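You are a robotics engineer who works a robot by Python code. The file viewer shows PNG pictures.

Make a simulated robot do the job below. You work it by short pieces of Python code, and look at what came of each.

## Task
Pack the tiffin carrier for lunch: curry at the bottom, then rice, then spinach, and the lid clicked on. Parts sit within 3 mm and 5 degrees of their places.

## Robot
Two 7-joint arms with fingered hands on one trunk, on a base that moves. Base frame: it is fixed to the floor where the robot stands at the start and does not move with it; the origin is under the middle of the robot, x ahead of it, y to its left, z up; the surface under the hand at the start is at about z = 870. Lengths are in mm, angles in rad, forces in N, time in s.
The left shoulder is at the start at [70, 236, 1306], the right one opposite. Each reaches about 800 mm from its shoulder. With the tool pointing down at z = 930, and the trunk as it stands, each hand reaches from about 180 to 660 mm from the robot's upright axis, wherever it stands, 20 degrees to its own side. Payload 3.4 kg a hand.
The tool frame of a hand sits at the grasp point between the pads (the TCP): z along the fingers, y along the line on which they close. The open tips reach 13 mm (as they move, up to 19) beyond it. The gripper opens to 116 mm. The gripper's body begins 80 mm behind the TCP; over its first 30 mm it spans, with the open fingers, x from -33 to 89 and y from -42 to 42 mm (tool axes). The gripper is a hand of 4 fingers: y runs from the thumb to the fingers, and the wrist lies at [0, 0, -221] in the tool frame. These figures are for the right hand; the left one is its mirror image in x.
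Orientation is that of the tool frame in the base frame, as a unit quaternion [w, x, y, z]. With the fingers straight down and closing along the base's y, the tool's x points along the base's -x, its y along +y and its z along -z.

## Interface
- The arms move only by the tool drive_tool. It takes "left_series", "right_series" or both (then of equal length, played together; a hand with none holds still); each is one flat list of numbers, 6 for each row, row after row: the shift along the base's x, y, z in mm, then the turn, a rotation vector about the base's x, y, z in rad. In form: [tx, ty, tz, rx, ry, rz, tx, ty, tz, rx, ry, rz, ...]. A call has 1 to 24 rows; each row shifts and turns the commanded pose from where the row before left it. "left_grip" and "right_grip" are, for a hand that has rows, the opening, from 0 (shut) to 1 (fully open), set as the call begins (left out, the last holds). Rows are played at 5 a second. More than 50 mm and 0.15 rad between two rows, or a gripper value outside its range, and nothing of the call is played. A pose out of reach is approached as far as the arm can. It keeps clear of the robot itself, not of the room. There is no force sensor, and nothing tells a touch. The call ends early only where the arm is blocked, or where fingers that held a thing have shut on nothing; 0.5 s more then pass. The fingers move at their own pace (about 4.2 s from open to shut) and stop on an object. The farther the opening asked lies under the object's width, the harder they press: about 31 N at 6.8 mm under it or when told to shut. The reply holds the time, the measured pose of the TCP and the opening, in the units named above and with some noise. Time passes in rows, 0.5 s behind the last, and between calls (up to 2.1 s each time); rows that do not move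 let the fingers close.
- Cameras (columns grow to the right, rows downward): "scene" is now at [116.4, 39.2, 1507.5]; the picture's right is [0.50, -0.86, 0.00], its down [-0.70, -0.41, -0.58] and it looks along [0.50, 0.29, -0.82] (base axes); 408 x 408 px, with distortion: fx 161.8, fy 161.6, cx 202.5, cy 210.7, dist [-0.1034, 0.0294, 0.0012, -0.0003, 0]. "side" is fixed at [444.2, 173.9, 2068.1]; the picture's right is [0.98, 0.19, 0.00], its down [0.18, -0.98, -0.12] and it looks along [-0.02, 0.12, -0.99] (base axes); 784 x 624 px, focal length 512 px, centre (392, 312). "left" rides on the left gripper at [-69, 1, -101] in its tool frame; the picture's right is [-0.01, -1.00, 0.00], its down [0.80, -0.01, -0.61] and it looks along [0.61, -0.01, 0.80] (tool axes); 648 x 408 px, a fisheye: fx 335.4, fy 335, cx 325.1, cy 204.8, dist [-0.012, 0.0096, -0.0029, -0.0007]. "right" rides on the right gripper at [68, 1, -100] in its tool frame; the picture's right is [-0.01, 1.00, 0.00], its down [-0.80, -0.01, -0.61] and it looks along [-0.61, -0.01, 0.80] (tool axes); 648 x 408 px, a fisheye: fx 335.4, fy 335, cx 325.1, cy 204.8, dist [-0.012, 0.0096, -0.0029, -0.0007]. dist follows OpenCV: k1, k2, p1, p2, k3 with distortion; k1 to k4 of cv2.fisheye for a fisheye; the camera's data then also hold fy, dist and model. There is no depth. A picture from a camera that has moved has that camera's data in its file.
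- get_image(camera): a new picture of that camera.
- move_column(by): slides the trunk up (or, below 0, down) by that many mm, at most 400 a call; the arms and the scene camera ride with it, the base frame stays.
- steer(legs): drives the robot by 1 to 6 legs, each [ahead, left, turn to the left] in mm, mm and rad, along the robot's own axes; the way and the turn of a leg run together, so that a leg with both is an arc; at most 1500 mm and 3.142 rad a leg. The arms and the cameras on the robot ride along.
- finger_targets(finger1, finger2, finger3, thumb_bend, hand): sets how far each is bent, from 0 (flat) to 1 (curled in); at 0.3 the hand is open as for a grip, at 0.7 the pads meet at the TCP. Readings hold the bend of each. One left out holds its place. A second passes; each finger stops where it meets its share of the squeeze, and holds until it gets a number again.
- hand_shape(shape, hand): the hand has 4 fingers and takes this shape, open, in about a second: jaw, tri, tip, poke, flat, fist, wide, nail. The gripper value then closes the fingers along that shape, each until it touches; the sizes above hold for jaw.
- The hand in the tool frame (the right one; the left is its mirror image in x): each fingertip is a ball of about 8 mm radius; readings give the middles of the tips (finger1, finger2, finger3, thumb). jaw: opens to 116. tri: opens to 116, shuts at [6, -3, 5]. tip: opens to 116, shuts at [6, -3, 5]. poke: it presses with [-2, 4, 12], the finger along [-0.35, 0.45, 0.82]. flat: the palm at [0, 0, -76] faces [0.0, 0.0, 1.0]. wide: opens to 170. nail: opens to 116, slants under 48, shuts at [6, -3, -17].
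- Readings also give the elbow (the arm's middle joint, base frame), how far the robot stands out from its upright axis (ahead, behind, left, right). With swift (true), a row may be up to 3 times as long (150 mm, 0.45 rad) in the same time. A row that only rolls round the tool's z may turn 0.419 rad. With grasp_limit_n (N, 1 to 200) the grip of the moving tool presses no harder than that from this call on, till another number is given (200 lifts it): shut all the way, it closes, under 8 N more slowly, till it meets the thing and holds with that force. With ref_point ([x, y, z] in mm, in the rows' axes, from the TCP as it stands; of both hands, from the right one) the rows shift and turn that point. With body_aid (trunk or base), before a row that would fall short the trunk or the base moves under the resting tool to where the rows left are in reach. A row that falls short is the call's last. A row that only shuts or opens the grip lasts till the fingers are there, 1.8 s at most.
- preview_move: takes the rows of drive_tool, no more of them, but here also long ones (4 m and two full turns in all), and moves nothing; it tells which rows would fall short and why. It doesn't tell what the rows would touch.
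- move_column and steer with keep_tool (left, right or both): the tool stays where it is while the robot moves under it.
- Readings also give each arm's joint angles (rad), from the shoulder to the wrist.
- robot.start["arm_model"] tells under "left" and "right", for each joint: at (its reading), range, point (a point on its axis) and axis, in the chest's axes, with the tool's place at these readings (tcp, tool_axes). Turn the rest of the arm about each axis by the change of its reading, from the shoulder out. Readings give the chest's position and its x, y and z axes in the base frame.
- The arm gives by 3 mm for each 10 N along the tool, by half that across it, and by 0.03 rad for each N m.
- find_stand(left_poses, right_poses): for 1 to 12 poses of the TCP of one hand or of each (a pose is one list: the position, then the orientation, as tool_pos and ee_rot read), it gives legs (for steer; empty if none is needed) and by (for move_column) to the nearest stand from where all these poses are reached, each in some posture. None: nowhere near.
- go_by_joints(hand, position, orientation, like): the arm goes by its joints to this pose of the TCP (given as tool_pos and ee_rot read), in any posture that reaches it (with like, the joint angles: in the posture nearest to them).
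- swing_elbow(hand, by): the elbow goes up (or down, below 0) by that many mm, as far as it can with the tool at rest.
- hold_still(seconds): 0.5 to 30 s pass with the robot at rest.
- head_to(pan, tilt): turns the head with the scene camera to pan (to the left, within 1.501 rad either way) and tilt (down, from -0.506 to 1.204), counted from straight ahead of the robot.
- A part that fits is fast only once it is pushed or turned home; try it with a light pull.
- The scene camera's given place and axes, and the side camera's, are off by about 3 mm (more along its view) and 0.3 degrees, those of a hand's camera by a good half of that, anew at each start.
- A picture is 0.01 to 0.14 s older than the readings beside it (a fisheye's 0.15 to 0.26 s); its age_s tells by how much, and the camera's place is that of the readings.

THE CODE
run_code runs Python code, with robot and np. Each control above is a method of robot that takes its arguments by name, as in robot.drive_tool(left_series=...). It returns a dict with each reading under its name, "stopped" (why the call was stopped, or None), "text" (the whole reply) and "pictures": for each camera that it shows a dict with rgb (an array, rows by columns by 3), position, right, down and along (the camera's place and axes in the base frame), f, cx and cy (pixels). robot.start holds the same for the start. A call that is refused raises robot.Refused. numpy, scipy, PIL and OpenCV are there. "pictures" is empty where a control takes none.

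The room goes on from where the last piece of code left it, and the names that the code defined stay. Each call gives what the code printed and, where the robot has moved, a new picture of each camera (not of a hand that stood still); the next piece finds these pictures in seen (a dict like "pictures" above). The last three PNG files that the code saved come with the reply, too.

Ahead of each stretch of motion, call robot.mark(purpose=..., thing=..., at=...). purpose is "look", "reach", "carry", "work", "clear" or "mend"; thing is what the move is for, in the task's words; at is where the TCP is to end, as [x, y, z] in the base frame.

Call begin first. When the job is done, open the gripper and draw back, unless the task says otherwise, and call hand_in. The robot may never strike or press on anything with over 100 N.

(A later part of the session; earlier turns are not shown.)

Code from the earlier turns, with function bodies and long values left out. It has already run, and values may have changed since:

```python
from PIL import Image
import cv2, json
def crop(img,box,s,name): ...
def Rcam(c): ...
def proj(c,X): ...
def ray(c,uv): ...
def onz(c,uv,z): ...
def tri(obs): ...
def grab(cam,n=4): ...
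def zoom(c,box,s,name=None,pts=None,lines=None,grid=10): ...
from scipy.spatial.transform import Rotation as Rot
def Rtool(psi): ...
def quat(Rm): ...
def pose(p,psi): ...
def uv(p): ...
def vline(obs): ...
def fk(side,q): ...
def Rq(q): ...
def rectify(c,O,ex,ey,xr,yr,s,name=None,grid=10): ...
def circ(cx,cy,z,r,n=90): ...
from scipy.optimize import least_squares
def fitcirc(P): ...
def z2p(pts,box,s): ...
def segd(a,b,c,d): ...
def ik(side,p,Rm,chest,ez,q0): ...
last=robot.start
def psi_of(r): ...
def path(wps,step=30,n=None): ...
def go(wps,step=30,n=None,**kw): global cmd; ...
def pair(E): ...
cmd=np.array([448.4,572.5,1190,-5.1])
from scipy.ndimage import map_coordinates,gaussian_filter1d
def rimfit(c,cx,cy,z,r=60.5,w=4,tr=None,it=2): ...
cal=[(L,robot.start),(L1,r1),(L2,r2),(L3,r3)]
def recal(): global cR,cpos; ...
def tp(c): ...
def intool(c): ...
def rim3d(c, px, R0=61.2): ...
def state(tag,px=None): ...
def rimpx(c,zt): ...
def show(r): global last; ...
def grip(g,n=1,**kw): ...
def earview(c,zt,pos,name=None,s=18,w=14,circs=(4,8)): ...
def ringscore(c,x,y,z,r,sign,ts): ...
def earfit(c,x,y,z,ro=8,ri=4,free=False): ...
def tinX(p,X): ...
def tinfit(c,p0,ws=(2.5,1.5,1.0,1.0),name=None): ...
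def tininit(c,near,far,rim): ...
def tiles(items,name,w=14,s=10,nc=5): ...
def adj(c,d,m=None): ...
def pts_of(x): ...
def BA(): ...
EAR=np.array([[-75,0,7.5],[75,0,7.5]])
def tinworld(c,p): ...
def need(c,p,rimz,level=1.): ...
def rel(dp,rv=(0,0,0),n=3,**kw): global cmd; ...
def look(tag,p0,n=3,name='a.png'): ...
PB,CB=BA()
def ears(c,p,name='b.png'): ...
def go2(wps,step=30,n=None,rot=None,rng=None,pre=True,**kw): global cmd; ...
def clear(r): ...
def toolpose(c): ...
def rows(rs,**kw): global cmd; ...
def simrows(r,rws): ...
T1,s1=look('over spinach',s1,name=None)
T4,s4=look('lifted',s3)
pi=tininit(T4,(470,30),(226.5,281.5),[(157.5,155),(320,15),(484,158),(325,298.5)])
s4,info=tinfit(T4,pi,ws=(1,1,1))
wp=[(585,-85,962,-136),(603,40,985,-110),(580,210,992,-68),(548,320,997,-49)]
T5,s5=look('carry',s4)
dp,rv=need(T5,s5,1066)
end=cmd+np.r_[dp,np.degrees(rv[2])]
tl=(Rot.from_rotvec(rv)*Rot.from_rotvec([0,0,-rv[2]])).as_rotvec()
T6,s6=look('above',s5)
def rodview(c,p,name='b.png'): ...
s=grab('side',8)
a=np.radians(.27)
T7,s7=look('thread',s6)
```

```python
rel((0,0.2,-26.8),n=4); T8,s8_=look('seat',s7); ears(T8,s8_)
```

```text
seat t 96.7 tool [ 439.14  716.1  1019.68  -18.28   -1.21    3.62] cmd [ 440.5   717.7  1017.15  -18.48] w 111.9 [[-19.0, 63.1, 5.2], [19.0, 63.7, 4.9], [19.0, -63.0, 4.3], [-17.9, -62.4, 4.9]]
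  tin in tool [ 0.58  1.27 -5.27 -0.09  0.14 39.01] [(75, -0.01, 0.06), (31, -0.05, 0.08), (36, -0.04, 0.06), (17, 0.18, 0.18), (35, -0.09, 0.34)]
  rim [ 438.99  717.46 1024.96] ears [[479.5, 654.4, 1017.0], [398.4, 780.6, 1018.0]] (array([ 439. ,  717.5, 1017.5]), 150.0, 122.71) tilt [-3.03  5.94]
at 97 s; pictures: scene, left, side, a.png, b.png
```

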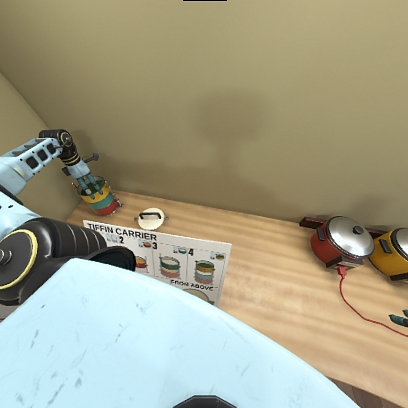

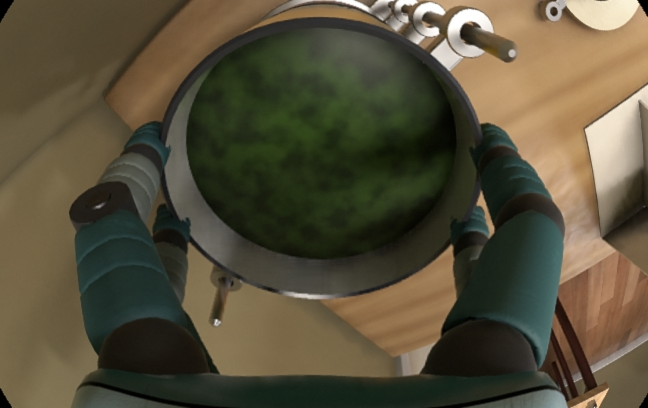

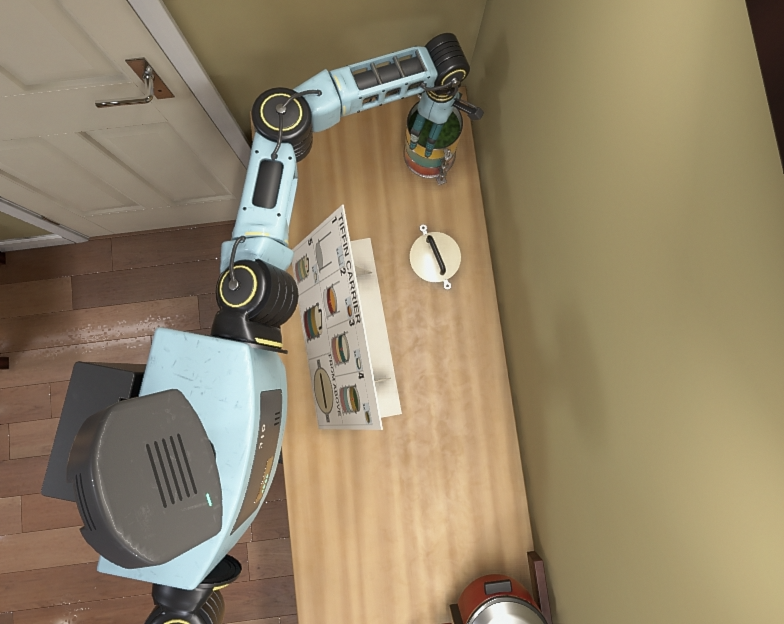

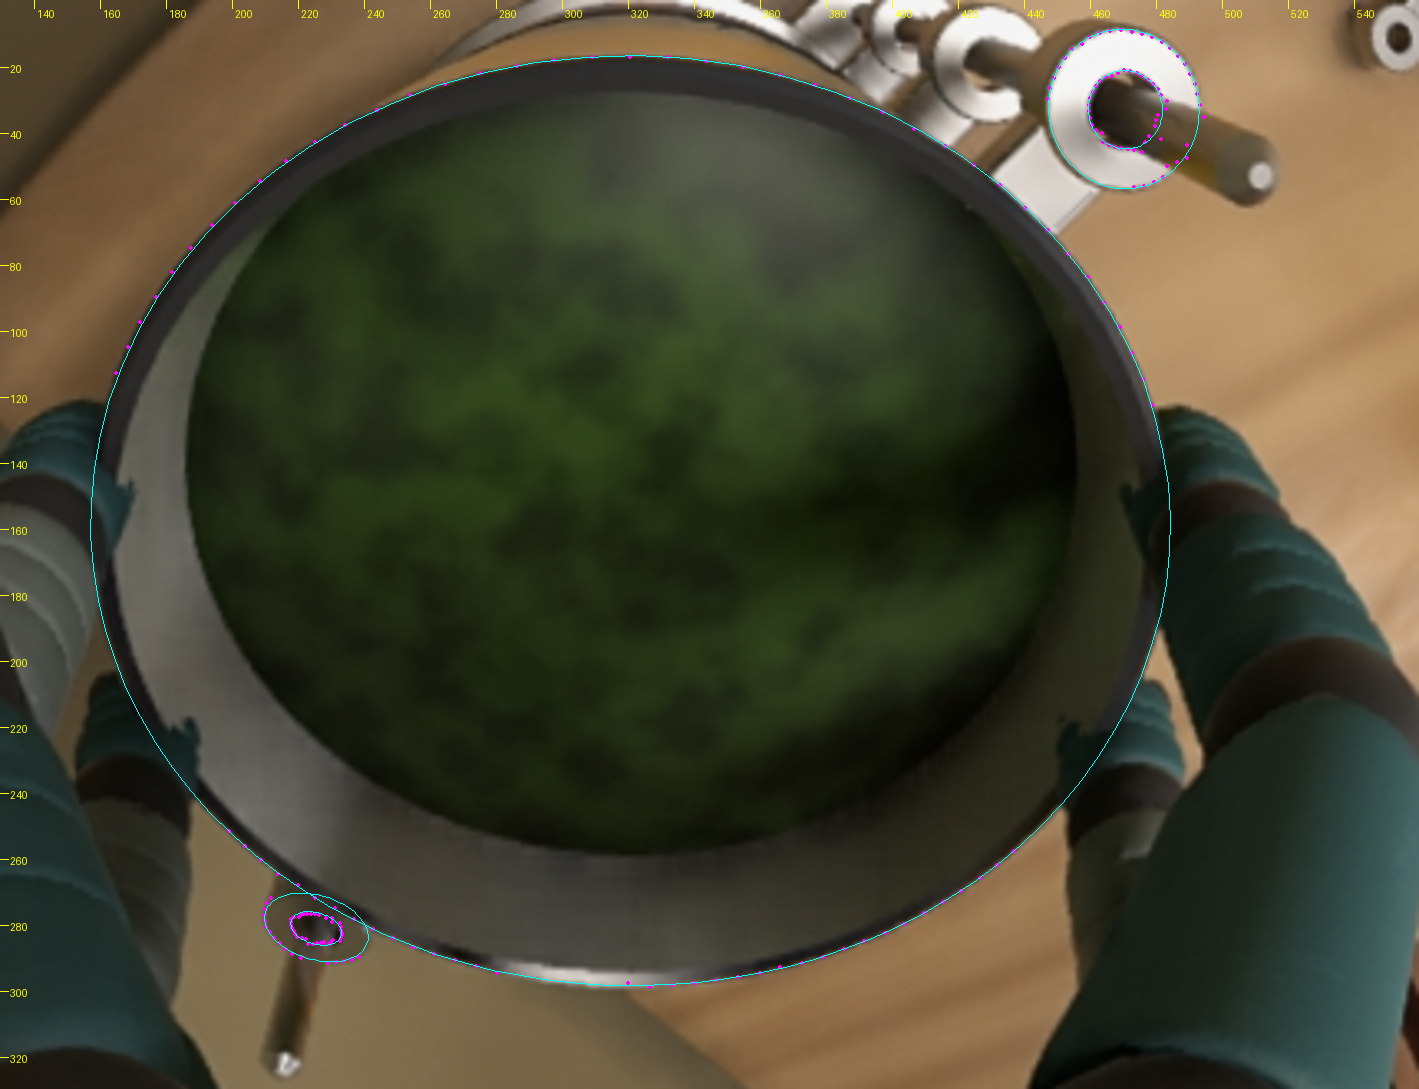

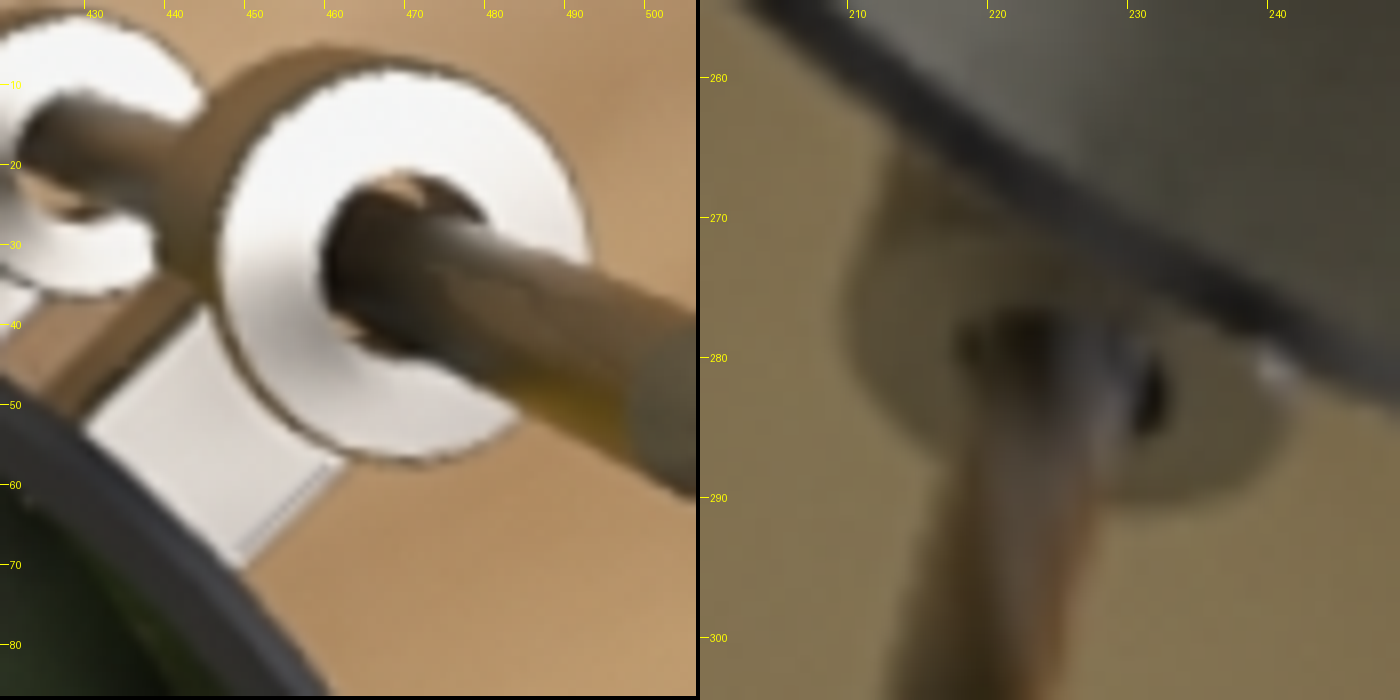

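```python
robot.mark(purpose='clear',thing='spinach tin',at=[440,718,1075])
grip(0.80); T9,s9_=look('open',s8_,name=None)
go2([cmd+[0,0,60,0]],n=4); T10=grab('left',4); print(tp(T10),cmd); sd10=grab('side',8)
wp=[(455,600,1082,35),(480,500,1050,100),(487,478,990,122.6)]
rws=path([cmd]+wp,n=22); print(np.abs(rws[:,5]).max())
print(simrows(last,np.vstack([rws,[[3,-4,-20,0,0,0]]*4]))[1::3]); print(robot.preview_move(left_series=rws.ravel().tolist())['text'])
zoom(T10,(180,0,500,290),4,'a.png',grid=20)
```

```text
open t 98.4 tool [ 440.17  717.12 1016.08  -18.34   -3.06    7.17] cmd [ 440.5   717.7  1017.15  -18.48] w 138.2 [[-19.5, 76.1, -2.2], [19.2, 76.2, -2.3], [18.9, -77.2, -2.0], [-19.3, -75.8, -2.7]]
  tin in tool [ 0.51  1.26 -7.84 -0.05 -0.04 39.01] [(73, 0.0, 0.06), (32, -0.05, 0.05), (35, 0.05, 0.1), (19, 0.0, 0.13), (35, -0.01, 0.22)]
  rim [ 440.11  718.42 1023.93] ears [[480.6, 655.3, 1015.9], [399.6, 781.6, 1017.0]] (array([ 440.1,  718.5, 1016.4]), 150.0, 122.65) tilt [-2.17  7.82]
elbow [200.7, 528.4, 1284.8] [1.984, 1.799, -1.881, 1.215, -1.695, 1.621, -2.463] [157.5, 19.4, 1307.9]
[ 439.73  717.57 1075.81  -18.41   -1.7     7.93] [ 440.5   717.7  1077.15  -18.48]
0.1343838701636131
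[[   1.99    1.83   -1.87    1.3    -1.71    1.64   -2.31 1283.49  180.99
   183.36]
 [   1.99    1.91   -1.86    1.55   -1.72    1.68   -1.78 1274.9   184.96
   176.61]
 [   2.      1.95   -1.87    1.73   -1.72    1.7    -1.25 1270.04  186.48
   167.53]
 [   2.01    1.95   -1.9     1.86   -1.7     1.71   -0.73 1268.05  185.76
   158.56]
 [   2.01    1.93   -1.95    1.96   -1.7     1.67   -0.2  1268.52  183.45
   148.95]
 [   2.01    1.9    -2.02    2.02   -1.7     1.61    0.28 1270.73  180.5
   139.58]
 [   1.97    1.84   -2.16    2.03   -1.75    1.45    0.71 1274.47  177.05
   121.18]
 [   1.94    1.78   -2.26    2.     -1.77    1.31    0.84 1279.62  173.23
   109.5 ]
 [   1.86    1.59   -2.43    1.89   -1.76    1.05    0.93 1292.31  165.58
   103.03]]
every row is in reach
left fingertips at the last pose, as now bent (base frame): [[412.0, 453.0, 992.0], [432.0, 421.0, 992.0], [561.0, 502.0, 990.0], [540.0, 534.0, 991.0]]
at 100 s; pictures: scene, left, side, a.png
```

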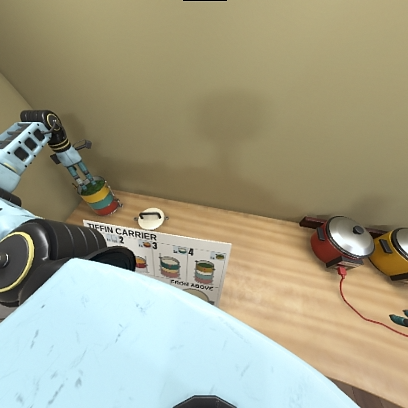

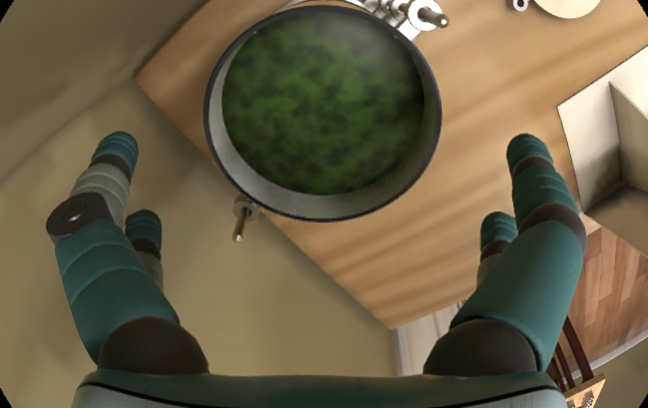

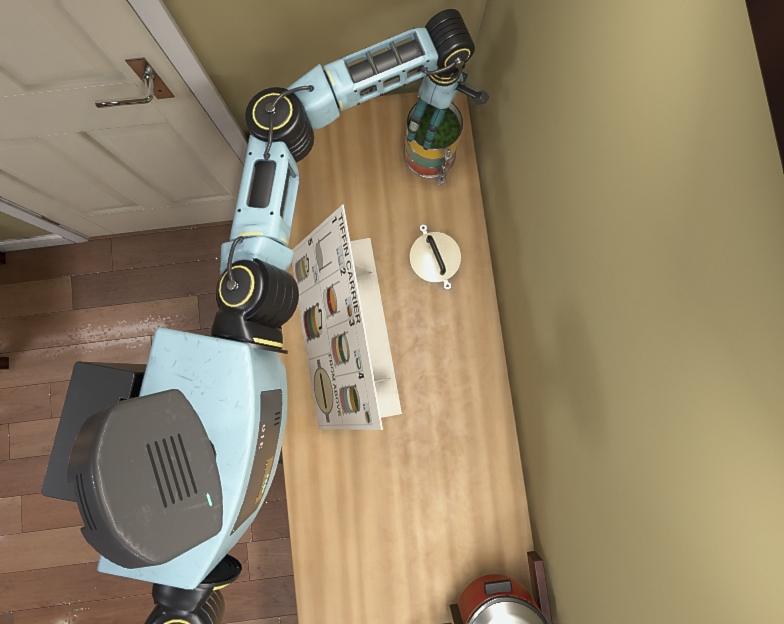

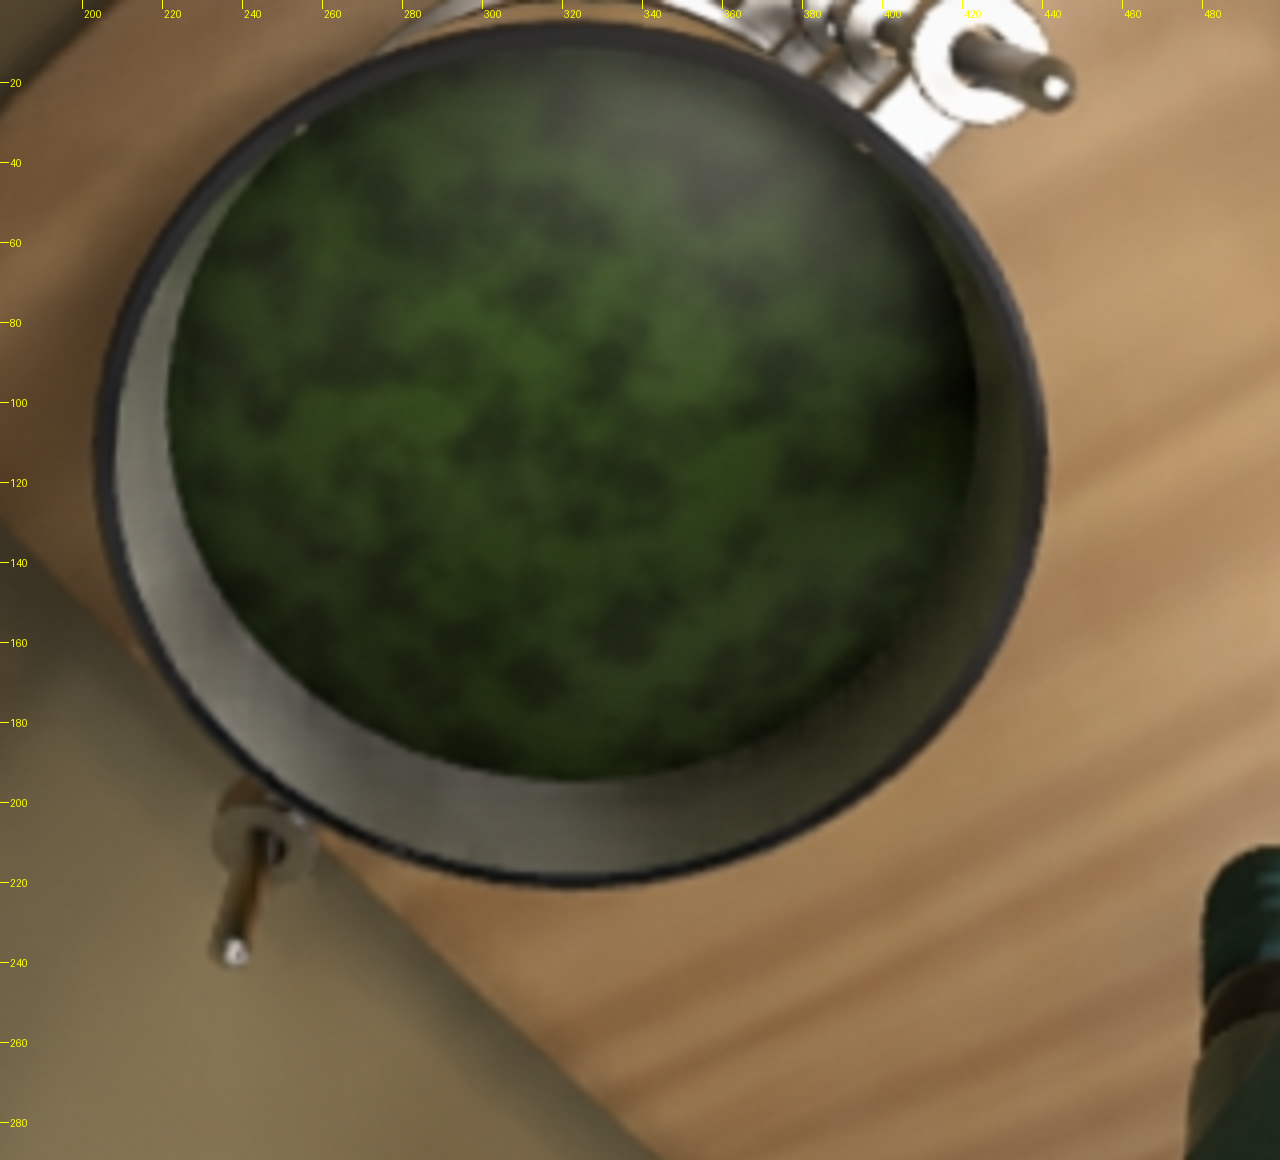

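```python
robot.mark(purpose='reach',thing='lid',at=[497,464,920])
go2(wp,n=22,left_grip=0.28); print(clear(last))
D1=grab('left',4); cal.append((D1,last)); print(tp(D1),cmd,last['left_width'],last['left_fingertips'])
zoom(D1,(215,0,435,220),6,'a.png',grid=10)
rectify(intool(D1),(0,0,106),(0,-1,0),(1,0,0),(-70,70),(-72,110),6.5,'b.png')
```

```text
elbow [191.4, 524.0, 1278.1] [1.878, 1.817, -2.135, 2.032, -1.754, 1.365, 0.824] [158.7, 17.4, 1306.1]
card: upper 177 fore 115
[483.86 476.95 990.17 122.46   0.42  -3.99] [487.  478.  990.  122.6] 47.5 [[-19.3, 32.3, 5.0], [19.3, 31.8, 3.9], [19.1, -32.2, 4.5], [-19.4, -31.6, 5.0]]
at 105 s; pictures: scene, left, side, a.png, b.png
```

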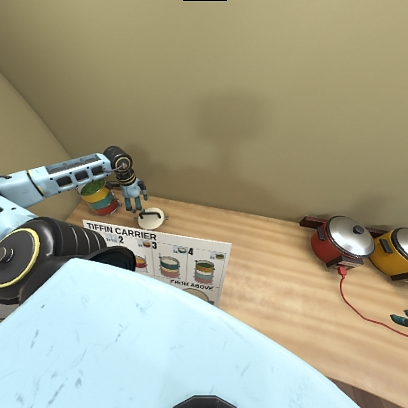

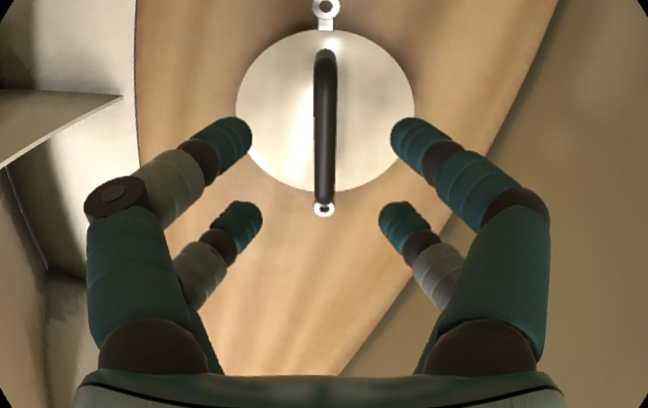

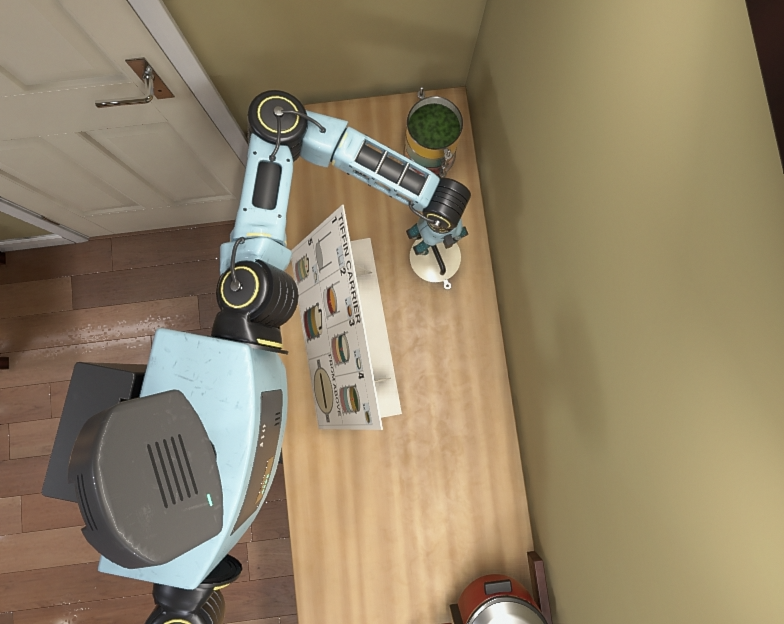

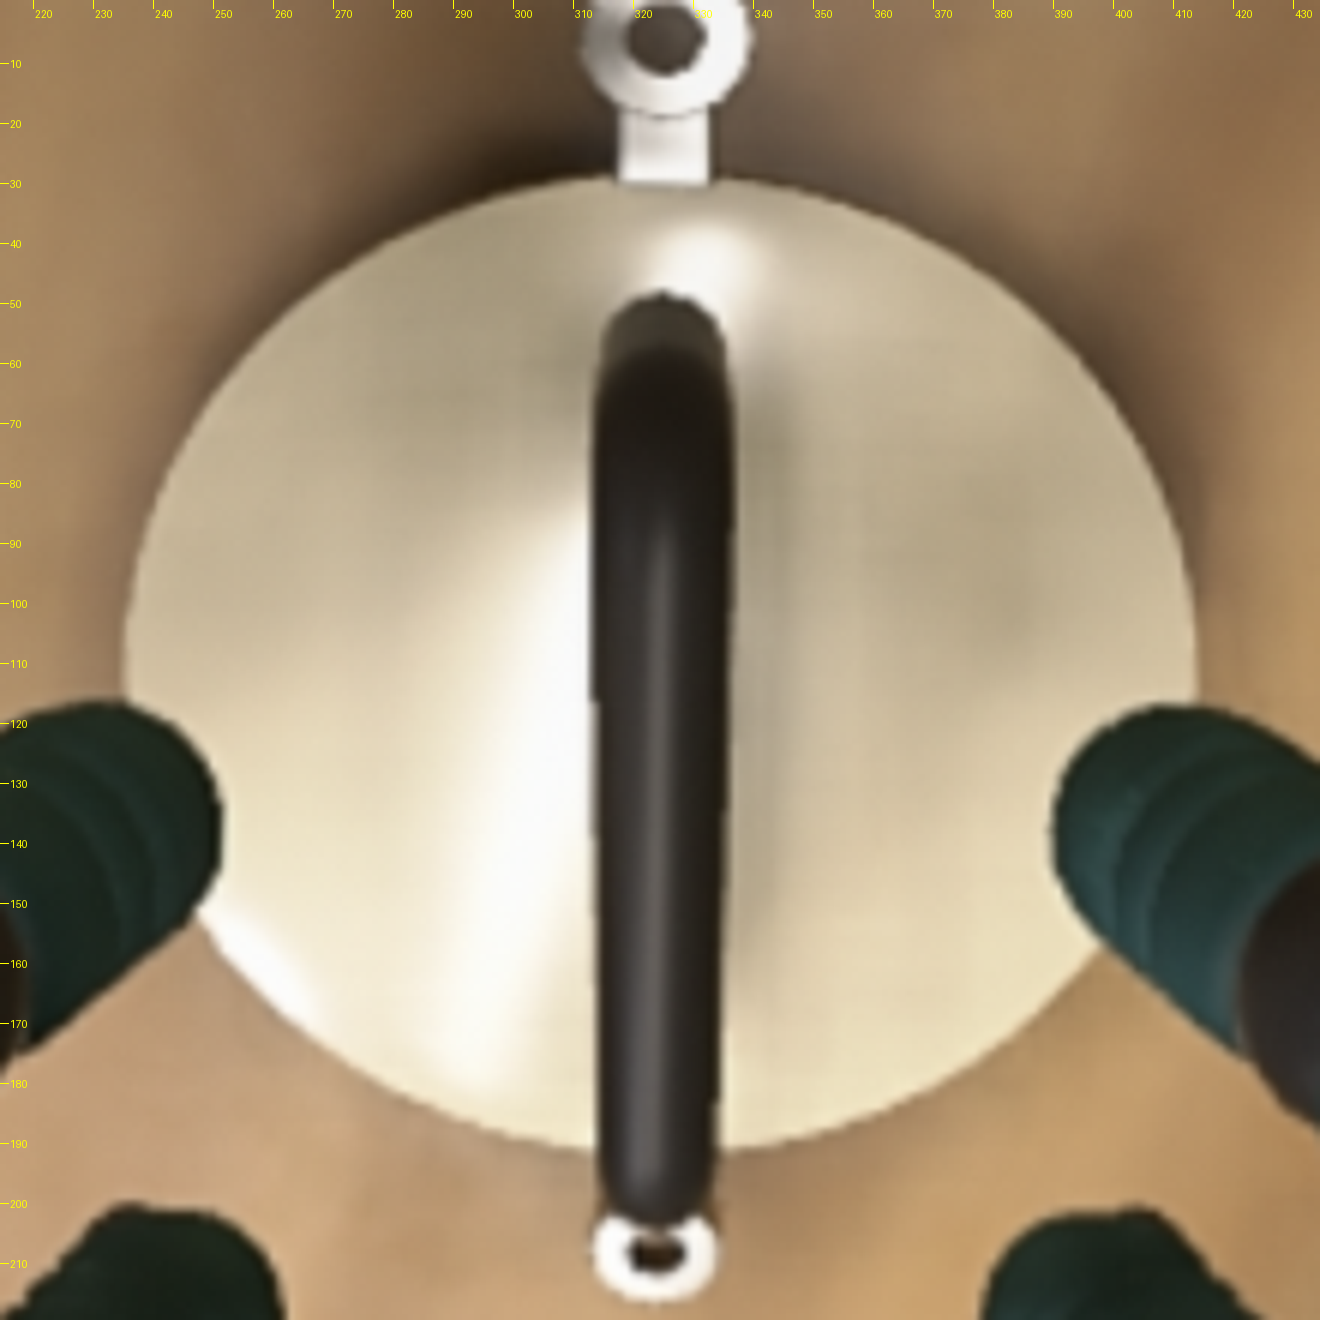

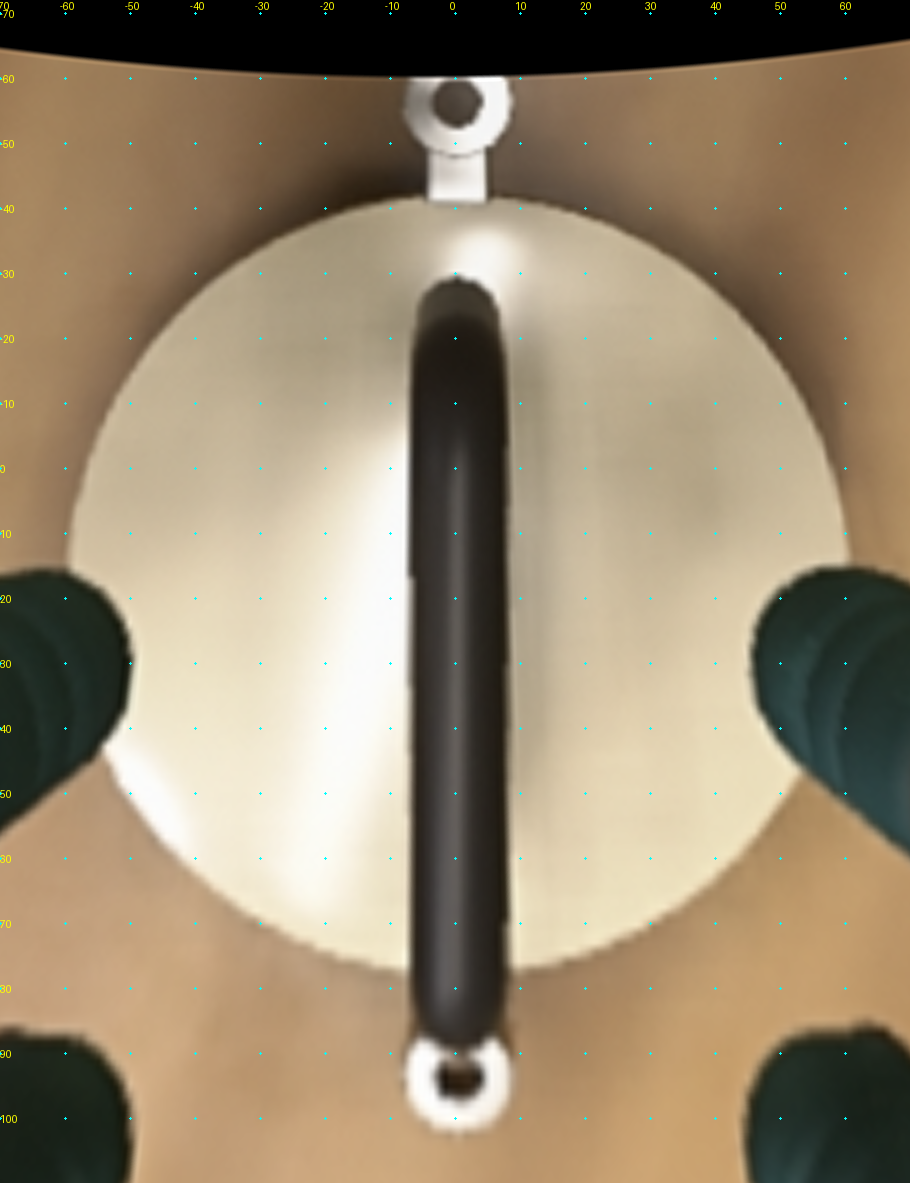

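```python
LC=(PB['l1']+PB['l2'])/2; ax=(PB['l2']-PB['l1']); ax/=np.linalg.norm(ax)
a=rectify(CB['R'],LC,ax,(0,0,-1),(-90,90),(-55,15),7)
b=rectify(T1,LC,ax,(0,0,-1),(-90,90),(-55,15),7)
im=Image.new('RGB',(1260,980)); im.paste(a,(0,0)); im.paste(b,(0,490)); im.save('a.png')
print(onz(intool(D1),[(325.5,6),(323.8,207.8)],106))
```

```text
[[-56.2   -0.33 106.  ]
 [ 93.14  -0.51 106.  ]]
at 105 s; pictures: a.png
```

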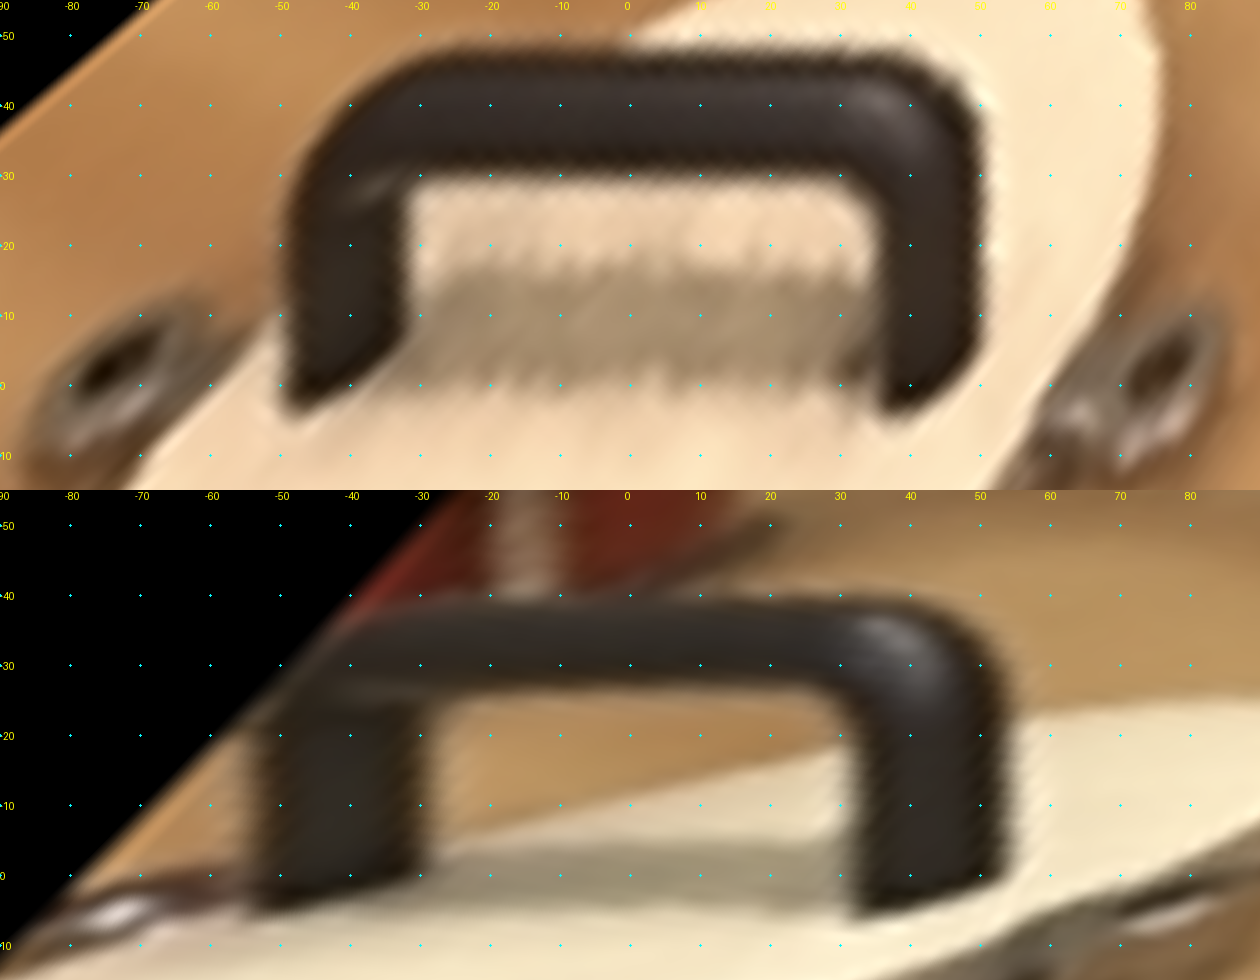

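```python
_,Rm=toolpose(D1); dp=Rm@[10.6,-1.8,65.7]; print(dp)
rel(dp,n=5,left_grip=0.2); print(clear(last)); D2=grab('left',3); print(tp(D2),cmd)
def lidfit(c,p0,ws=(3,2,1.5,1),name=None):
    # lid frame: origin on the axis at the eyelets' top, z down, x to the far eyelet
    ct=intool(c); f=c['rgb'].astype(float)+5; lf=cv2.GaussianBlur(f,(0,0),0.5); p=np.array(p0,float)
    def edge(X,chk):
        m=proj(ct,tinX(p,X))
        if m[:,1].min()<.5: return None
        v=np.stack([map_coordinates(lf[...,i],[m[:,1],m[:,0]],order=1) for i in range(3)],1)
        if not chk(v): return None
        g=np.linalg.norm(gaussian_filter1d(v,5,axis=0,order=1,mode='nearest'),axis=1); i=np.argmax(g)
        return m[i] if 3<i<len(m)-4 and g[i]>.3 else None
    for w in ws:
        obs=[]; ds=np.arange(-w,w,.05); one=np.ones(len(ds))
        for t in np.radians([a for a in range(0,360,3) if 12<a%180<168]):
            m=edge(np.c_[(LID['R']+ds)*np.cos(t),(LID['R']+ds)*np.sin(t),one*LID['h']],lambda v:v[0,0]>110 and (v[:,0]>v[:,1]).all())
            if m is not None: obs.append((*m,0))
        for t in np.radians(range(0,360,8)):
            for k,r in((1,8.1),(2,3.9)):
                if k==1 and np.cos(t)>.75: continue
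                d2=ds*min(1,1.8/w); m=edge(np.c_[-75+(r+d2)*np.cos(t),(r+d2)*np.sin(t),0*one],lambda v:True)
                if m is not None: obs.append((*m,k))
        for sg in (-1,1):
            for x in range(-30,31,2):
                m=edge(np.c_[one*x,sg*(6+ds),one*-LID['H']],lambda v:v[-1,0]>100 and v[0,0]<100)
                if m is not None: obs.append((*m,3))
            for x in np.arange(-66.5,-61,1.):
                m=edge(np.c_[one*x,sg*(4.5+ds),one*1.],lambda v:True)
                if m is not None: obs.append((*m,4))
        O=np.array(obs); d=ray(ct,O[:,:2]); K=O[:,2]
        def res(q):
            Rm=Rot.from_euler('zyx',q[[5,4,3]],degrees=True).as_matrix(); o=(ct['position']-q[:3])@Rm; dd=d@Rm
            z=np.where(K==0,LID['h'],np.where(K==4,1.,0)); X=o+dd*((z-o[2])/dd[:,2])[:,None]
            bar=np.abs(o[1]*dd[:,2]-(o[2]+LID['H'])*dd[:,1])/np.hypot(dd[:,1],dd[:,2])-6
            return np.select([K==0,K==1,K==2,K==3,K==4],[np.hypot(X[:,0],X[:,1])-LID['R'],np.hypot(X[:,0]+75,X[:,1])-8.1,np.hypot(X[:,0]+75,X[:,1])-3.9,bar,np.abs(X[:,1])-4.5])
        s=least_squares(res,p,loss='cauchy',f_scale=.25); p=s.x
    if name: zoom(c,(170,0,480,330),3.5,name,grid=20,pts=O[:,:2],lines=[proj(ct,tinX(p,circ(x0,0,z0,r))) for x0,z0,r in[(0,LID['h'],LID['R']),(-75,0,8.1),(75,0,8.1)]])
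    return p,[(k,int((K==k).sum()),round(float(np.median(s.fun[K==k])),2),round(float(np.median(np.abs(s.fun[K==k]))),2)) for k in range(5) if (K==k).any()]
LID=dict(R=60.1,h=1.5,H=37.)
def lidlook(tag,p0,c=None,name='a.png'):
    c=c or grab('left',3); p,info=lidfit(c,p0,name=name); o,Rm=tinworld(c,p); E=np.array([[75,0,0],[-75,0,0]])@Rm.T+o
    print(tag,'t',last['clock'],'tool',tp(c),'cmd',cmd,'w',last['left_width'],last['left_fingertips']); print('  lid in tool',p,info); print('  ears B,A',E.round(1).tolist(),pair(E),'tilt',Rm[:2,2]*1000)
    return c,p
lidlook('hover',(18.6,-.4,106,0,0,0),D1,'a.png'); _,d2=lidlook('down',(8,1.4,40.3,0,0,0),D2,'b.png')
```

```text
[  7.24  -8.24 -65.66]
card: upper 170 fore 103
[491.47 469.43 922.76 122.51  -2.96  -2.55] [494.24 469.76 924.34 122.6 ]
hover t 106.0 tool [483.86 476.95 990.17 122.46   0.42  -3.99] cmd [494.24 469.76 924.34 122.6 ] w 34.3 [[-18.4, 23.3, 4.0], [19.6, 24.0, 4.4], [18.8, -25.2, 4.4], [-19.0, -25.0, 3.5]]
  lid in tool [ 18.23  -0.38 104.45  -0.07  -0.73  -0.1 ] [(0, 84, 0.04, 0.14), (1, 16, 0.06, 0.18), (2, 32, 0.02, 0.15), (3, 62, 0.15, 0.15), (4, 12, -0.12, 0.12)]
  ears B,A [[534.4, 398.1, 885.1], [453.7, 524.6, 886.5]] (array([494. , 461.4, 885.8]), 150.0, 122.56) tilt [-7.53  6.07]
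down t 106.0 tool [491.47 469.43 922.76 122.51  -2.96  -2.55] cmd [494.24 469.76 924.34 122.6 ] w 34.3 [[-18.4, 23.3, 4.0], [19.6, 24.0, 4.4], [18.8, -25.2, 4.4], [-19.0, -25.0, 3.5]]
  lid in tool [ 7.77  1.27 41.    0.21 -0.49 -0.52] [(0, 66, -0.03, 0.05), (3, 62, 0.23, 0.23), (4, 12, 0.03, 0.07)]
  ears B,A [[535.3, 399.2, 881.2], [453.6, 525.0, 882.4]] (array([494.4, 462.1, 881.8]), 150.0, 123.04) tilt [-4.43  6.66]
at 106 s; pictures: scene, left, side, a.png, b.png
```

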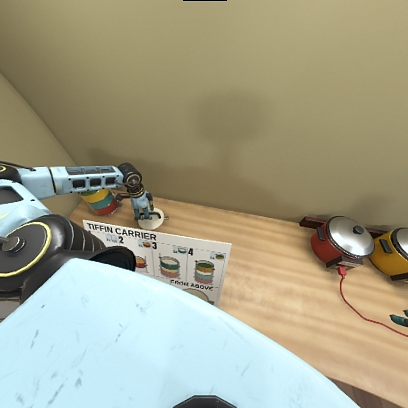

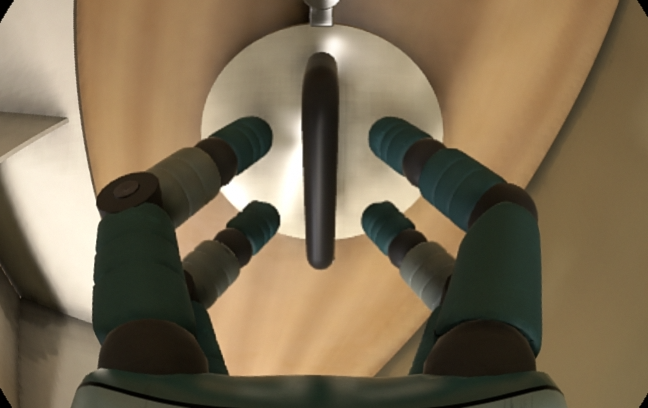

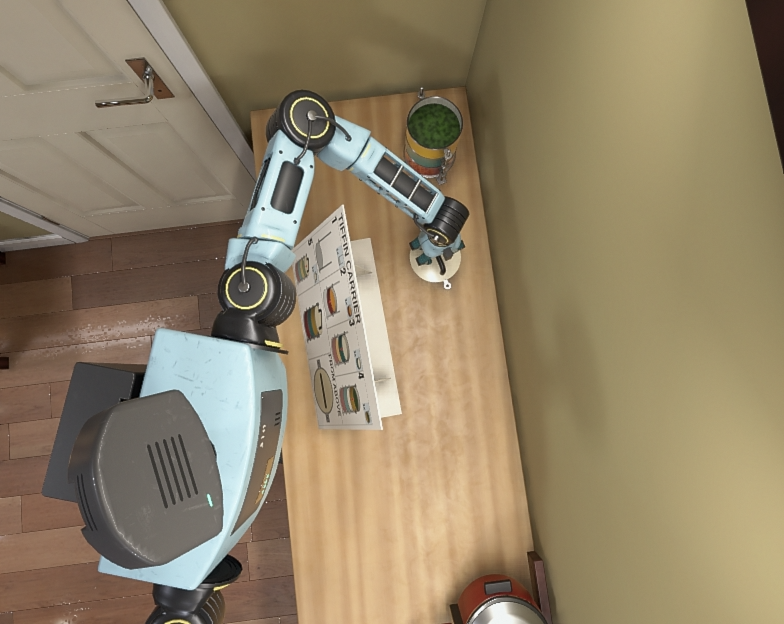

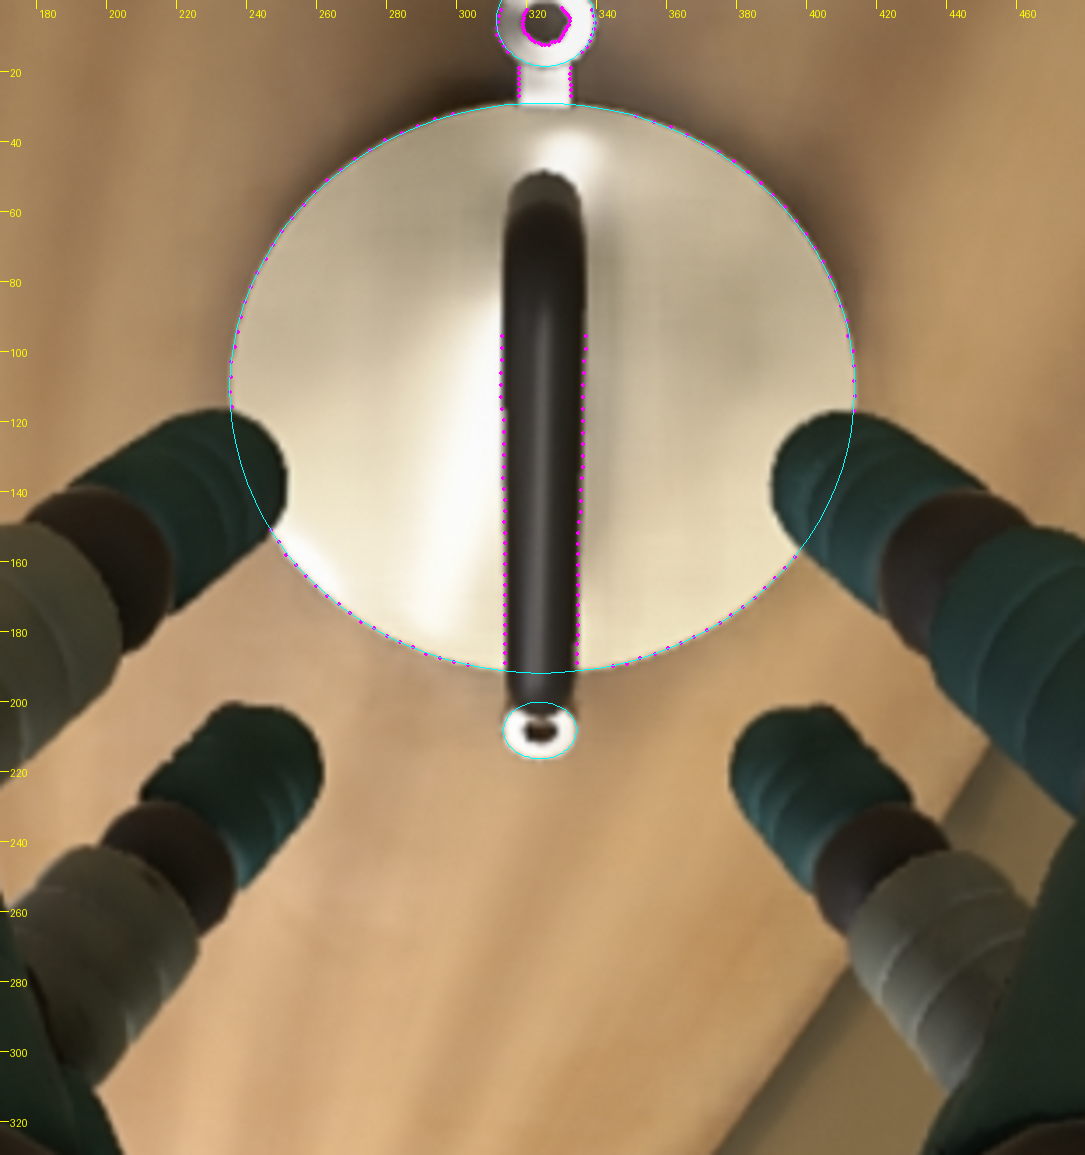

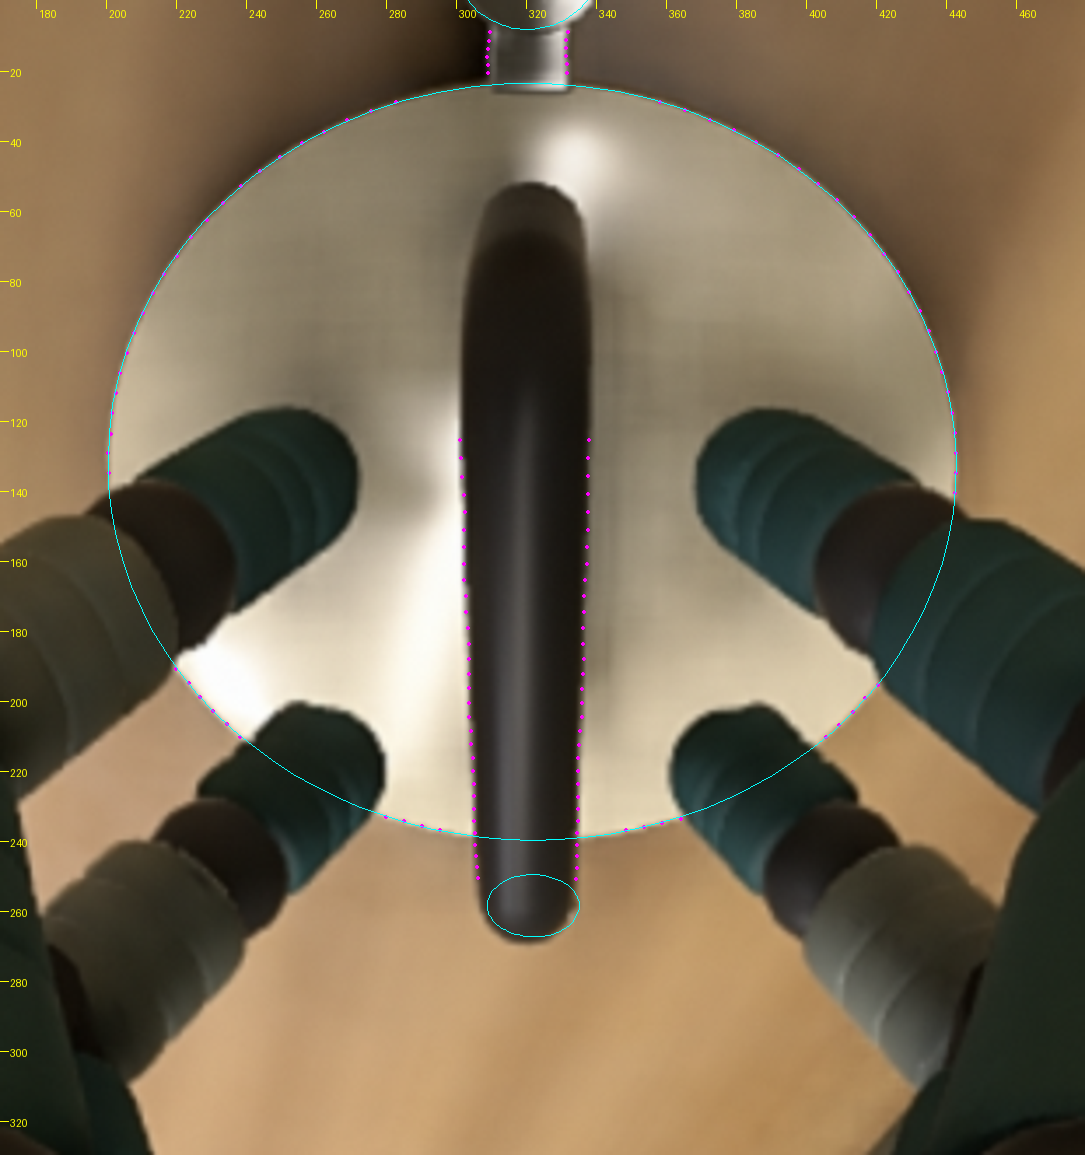

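```python
_,d2=lidlook('down',d2,name=None)
grip(0.0,n=6); D3,d3=lidlook('closed',d2,name=None)
robot.mark(purpose='carry',thing='lid',at=[435,724,1074])
rel((0,0,12),n=3); D4,d4=lidlook('lifted',d3)
```

```text
down t 106.0 tool [491.47 469.43 922.76 122.51  -2.96  -2.55] cmd [494.24 469.76 924.34 122.6 ] w 34.3 [[-18.4, 23.3, 4.0], [19.6, 24.0, 4.4], [18.8, -25.2, 4.4], [-19.0, -25.0, 3.5]]
  lid in tool [ 7.76  1.28 40.99  0.2  -0.45 -0.52] [(0, 66, -0.02, 0.05), (3, 62, 0.23, 0.23), (4, 12, 0.03, 0.07)]
  ears B,A [[535.3, 399.2, 881.2], [453.6, 525.0, 882.3]] (array([494.4, 462.1, 881.8]), 150.0, 123.03) tilt [-4.24  6.02]
closed t 108.5 tool [492.41 468.43 924.22 122.49  -0.41  -5.39] cmd [494.24 469.76 924.34 122.6 ] w 10.8 [[-19.1, 12.1, 3.6], [18.6, 11.4, 3.9], [18.8, -9.6, 4.6], [-18.7, -10.1, 3.5]]
  lid in tool [ 7.48  1.93 38.78  0.12 -0.55 -0.57] [(0, 63, -0.01, 0.05), (3, 31, 0.23, 0.23), (4, 12, 0.05, 0.05)]
  ears B,A [[535.7, 398.0, 885.1], [453.9, 523.7, 885.9]] (array([494.8, 460.9, 885.5]), 150.0, 123.07) tilt [-3.8   3.78]
lifted t 109.6 tool [492.35 468.44 935.57 122.48   0.12  -4.23] cmd [494.24 469.76 936.34 122.6 ] w 10.9 [[-19.1, 12.1, 3.6], [19.7, 12.3, 4.4], [18.8, -9.6, 4.6], [-18.7, -10.1, 3.5]]
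  lid in tool [ 6.95  1.63 39.01  0.78 -1.18 -0.43] [(0, 63, -0.0, 0.05), (3, 31, 0.26, 0.26), (4, 12, 0.1, 0.1)]
  ears B,A [[535.5, 398.6, 895.3], [454.0, 524.5, 897.8]] (array([494.7, 461.5, 896.6]), 150.0, 122.92) tilt [ 0.52 20.35]
at 110 s; pictures: scene, left, side, a.png
```

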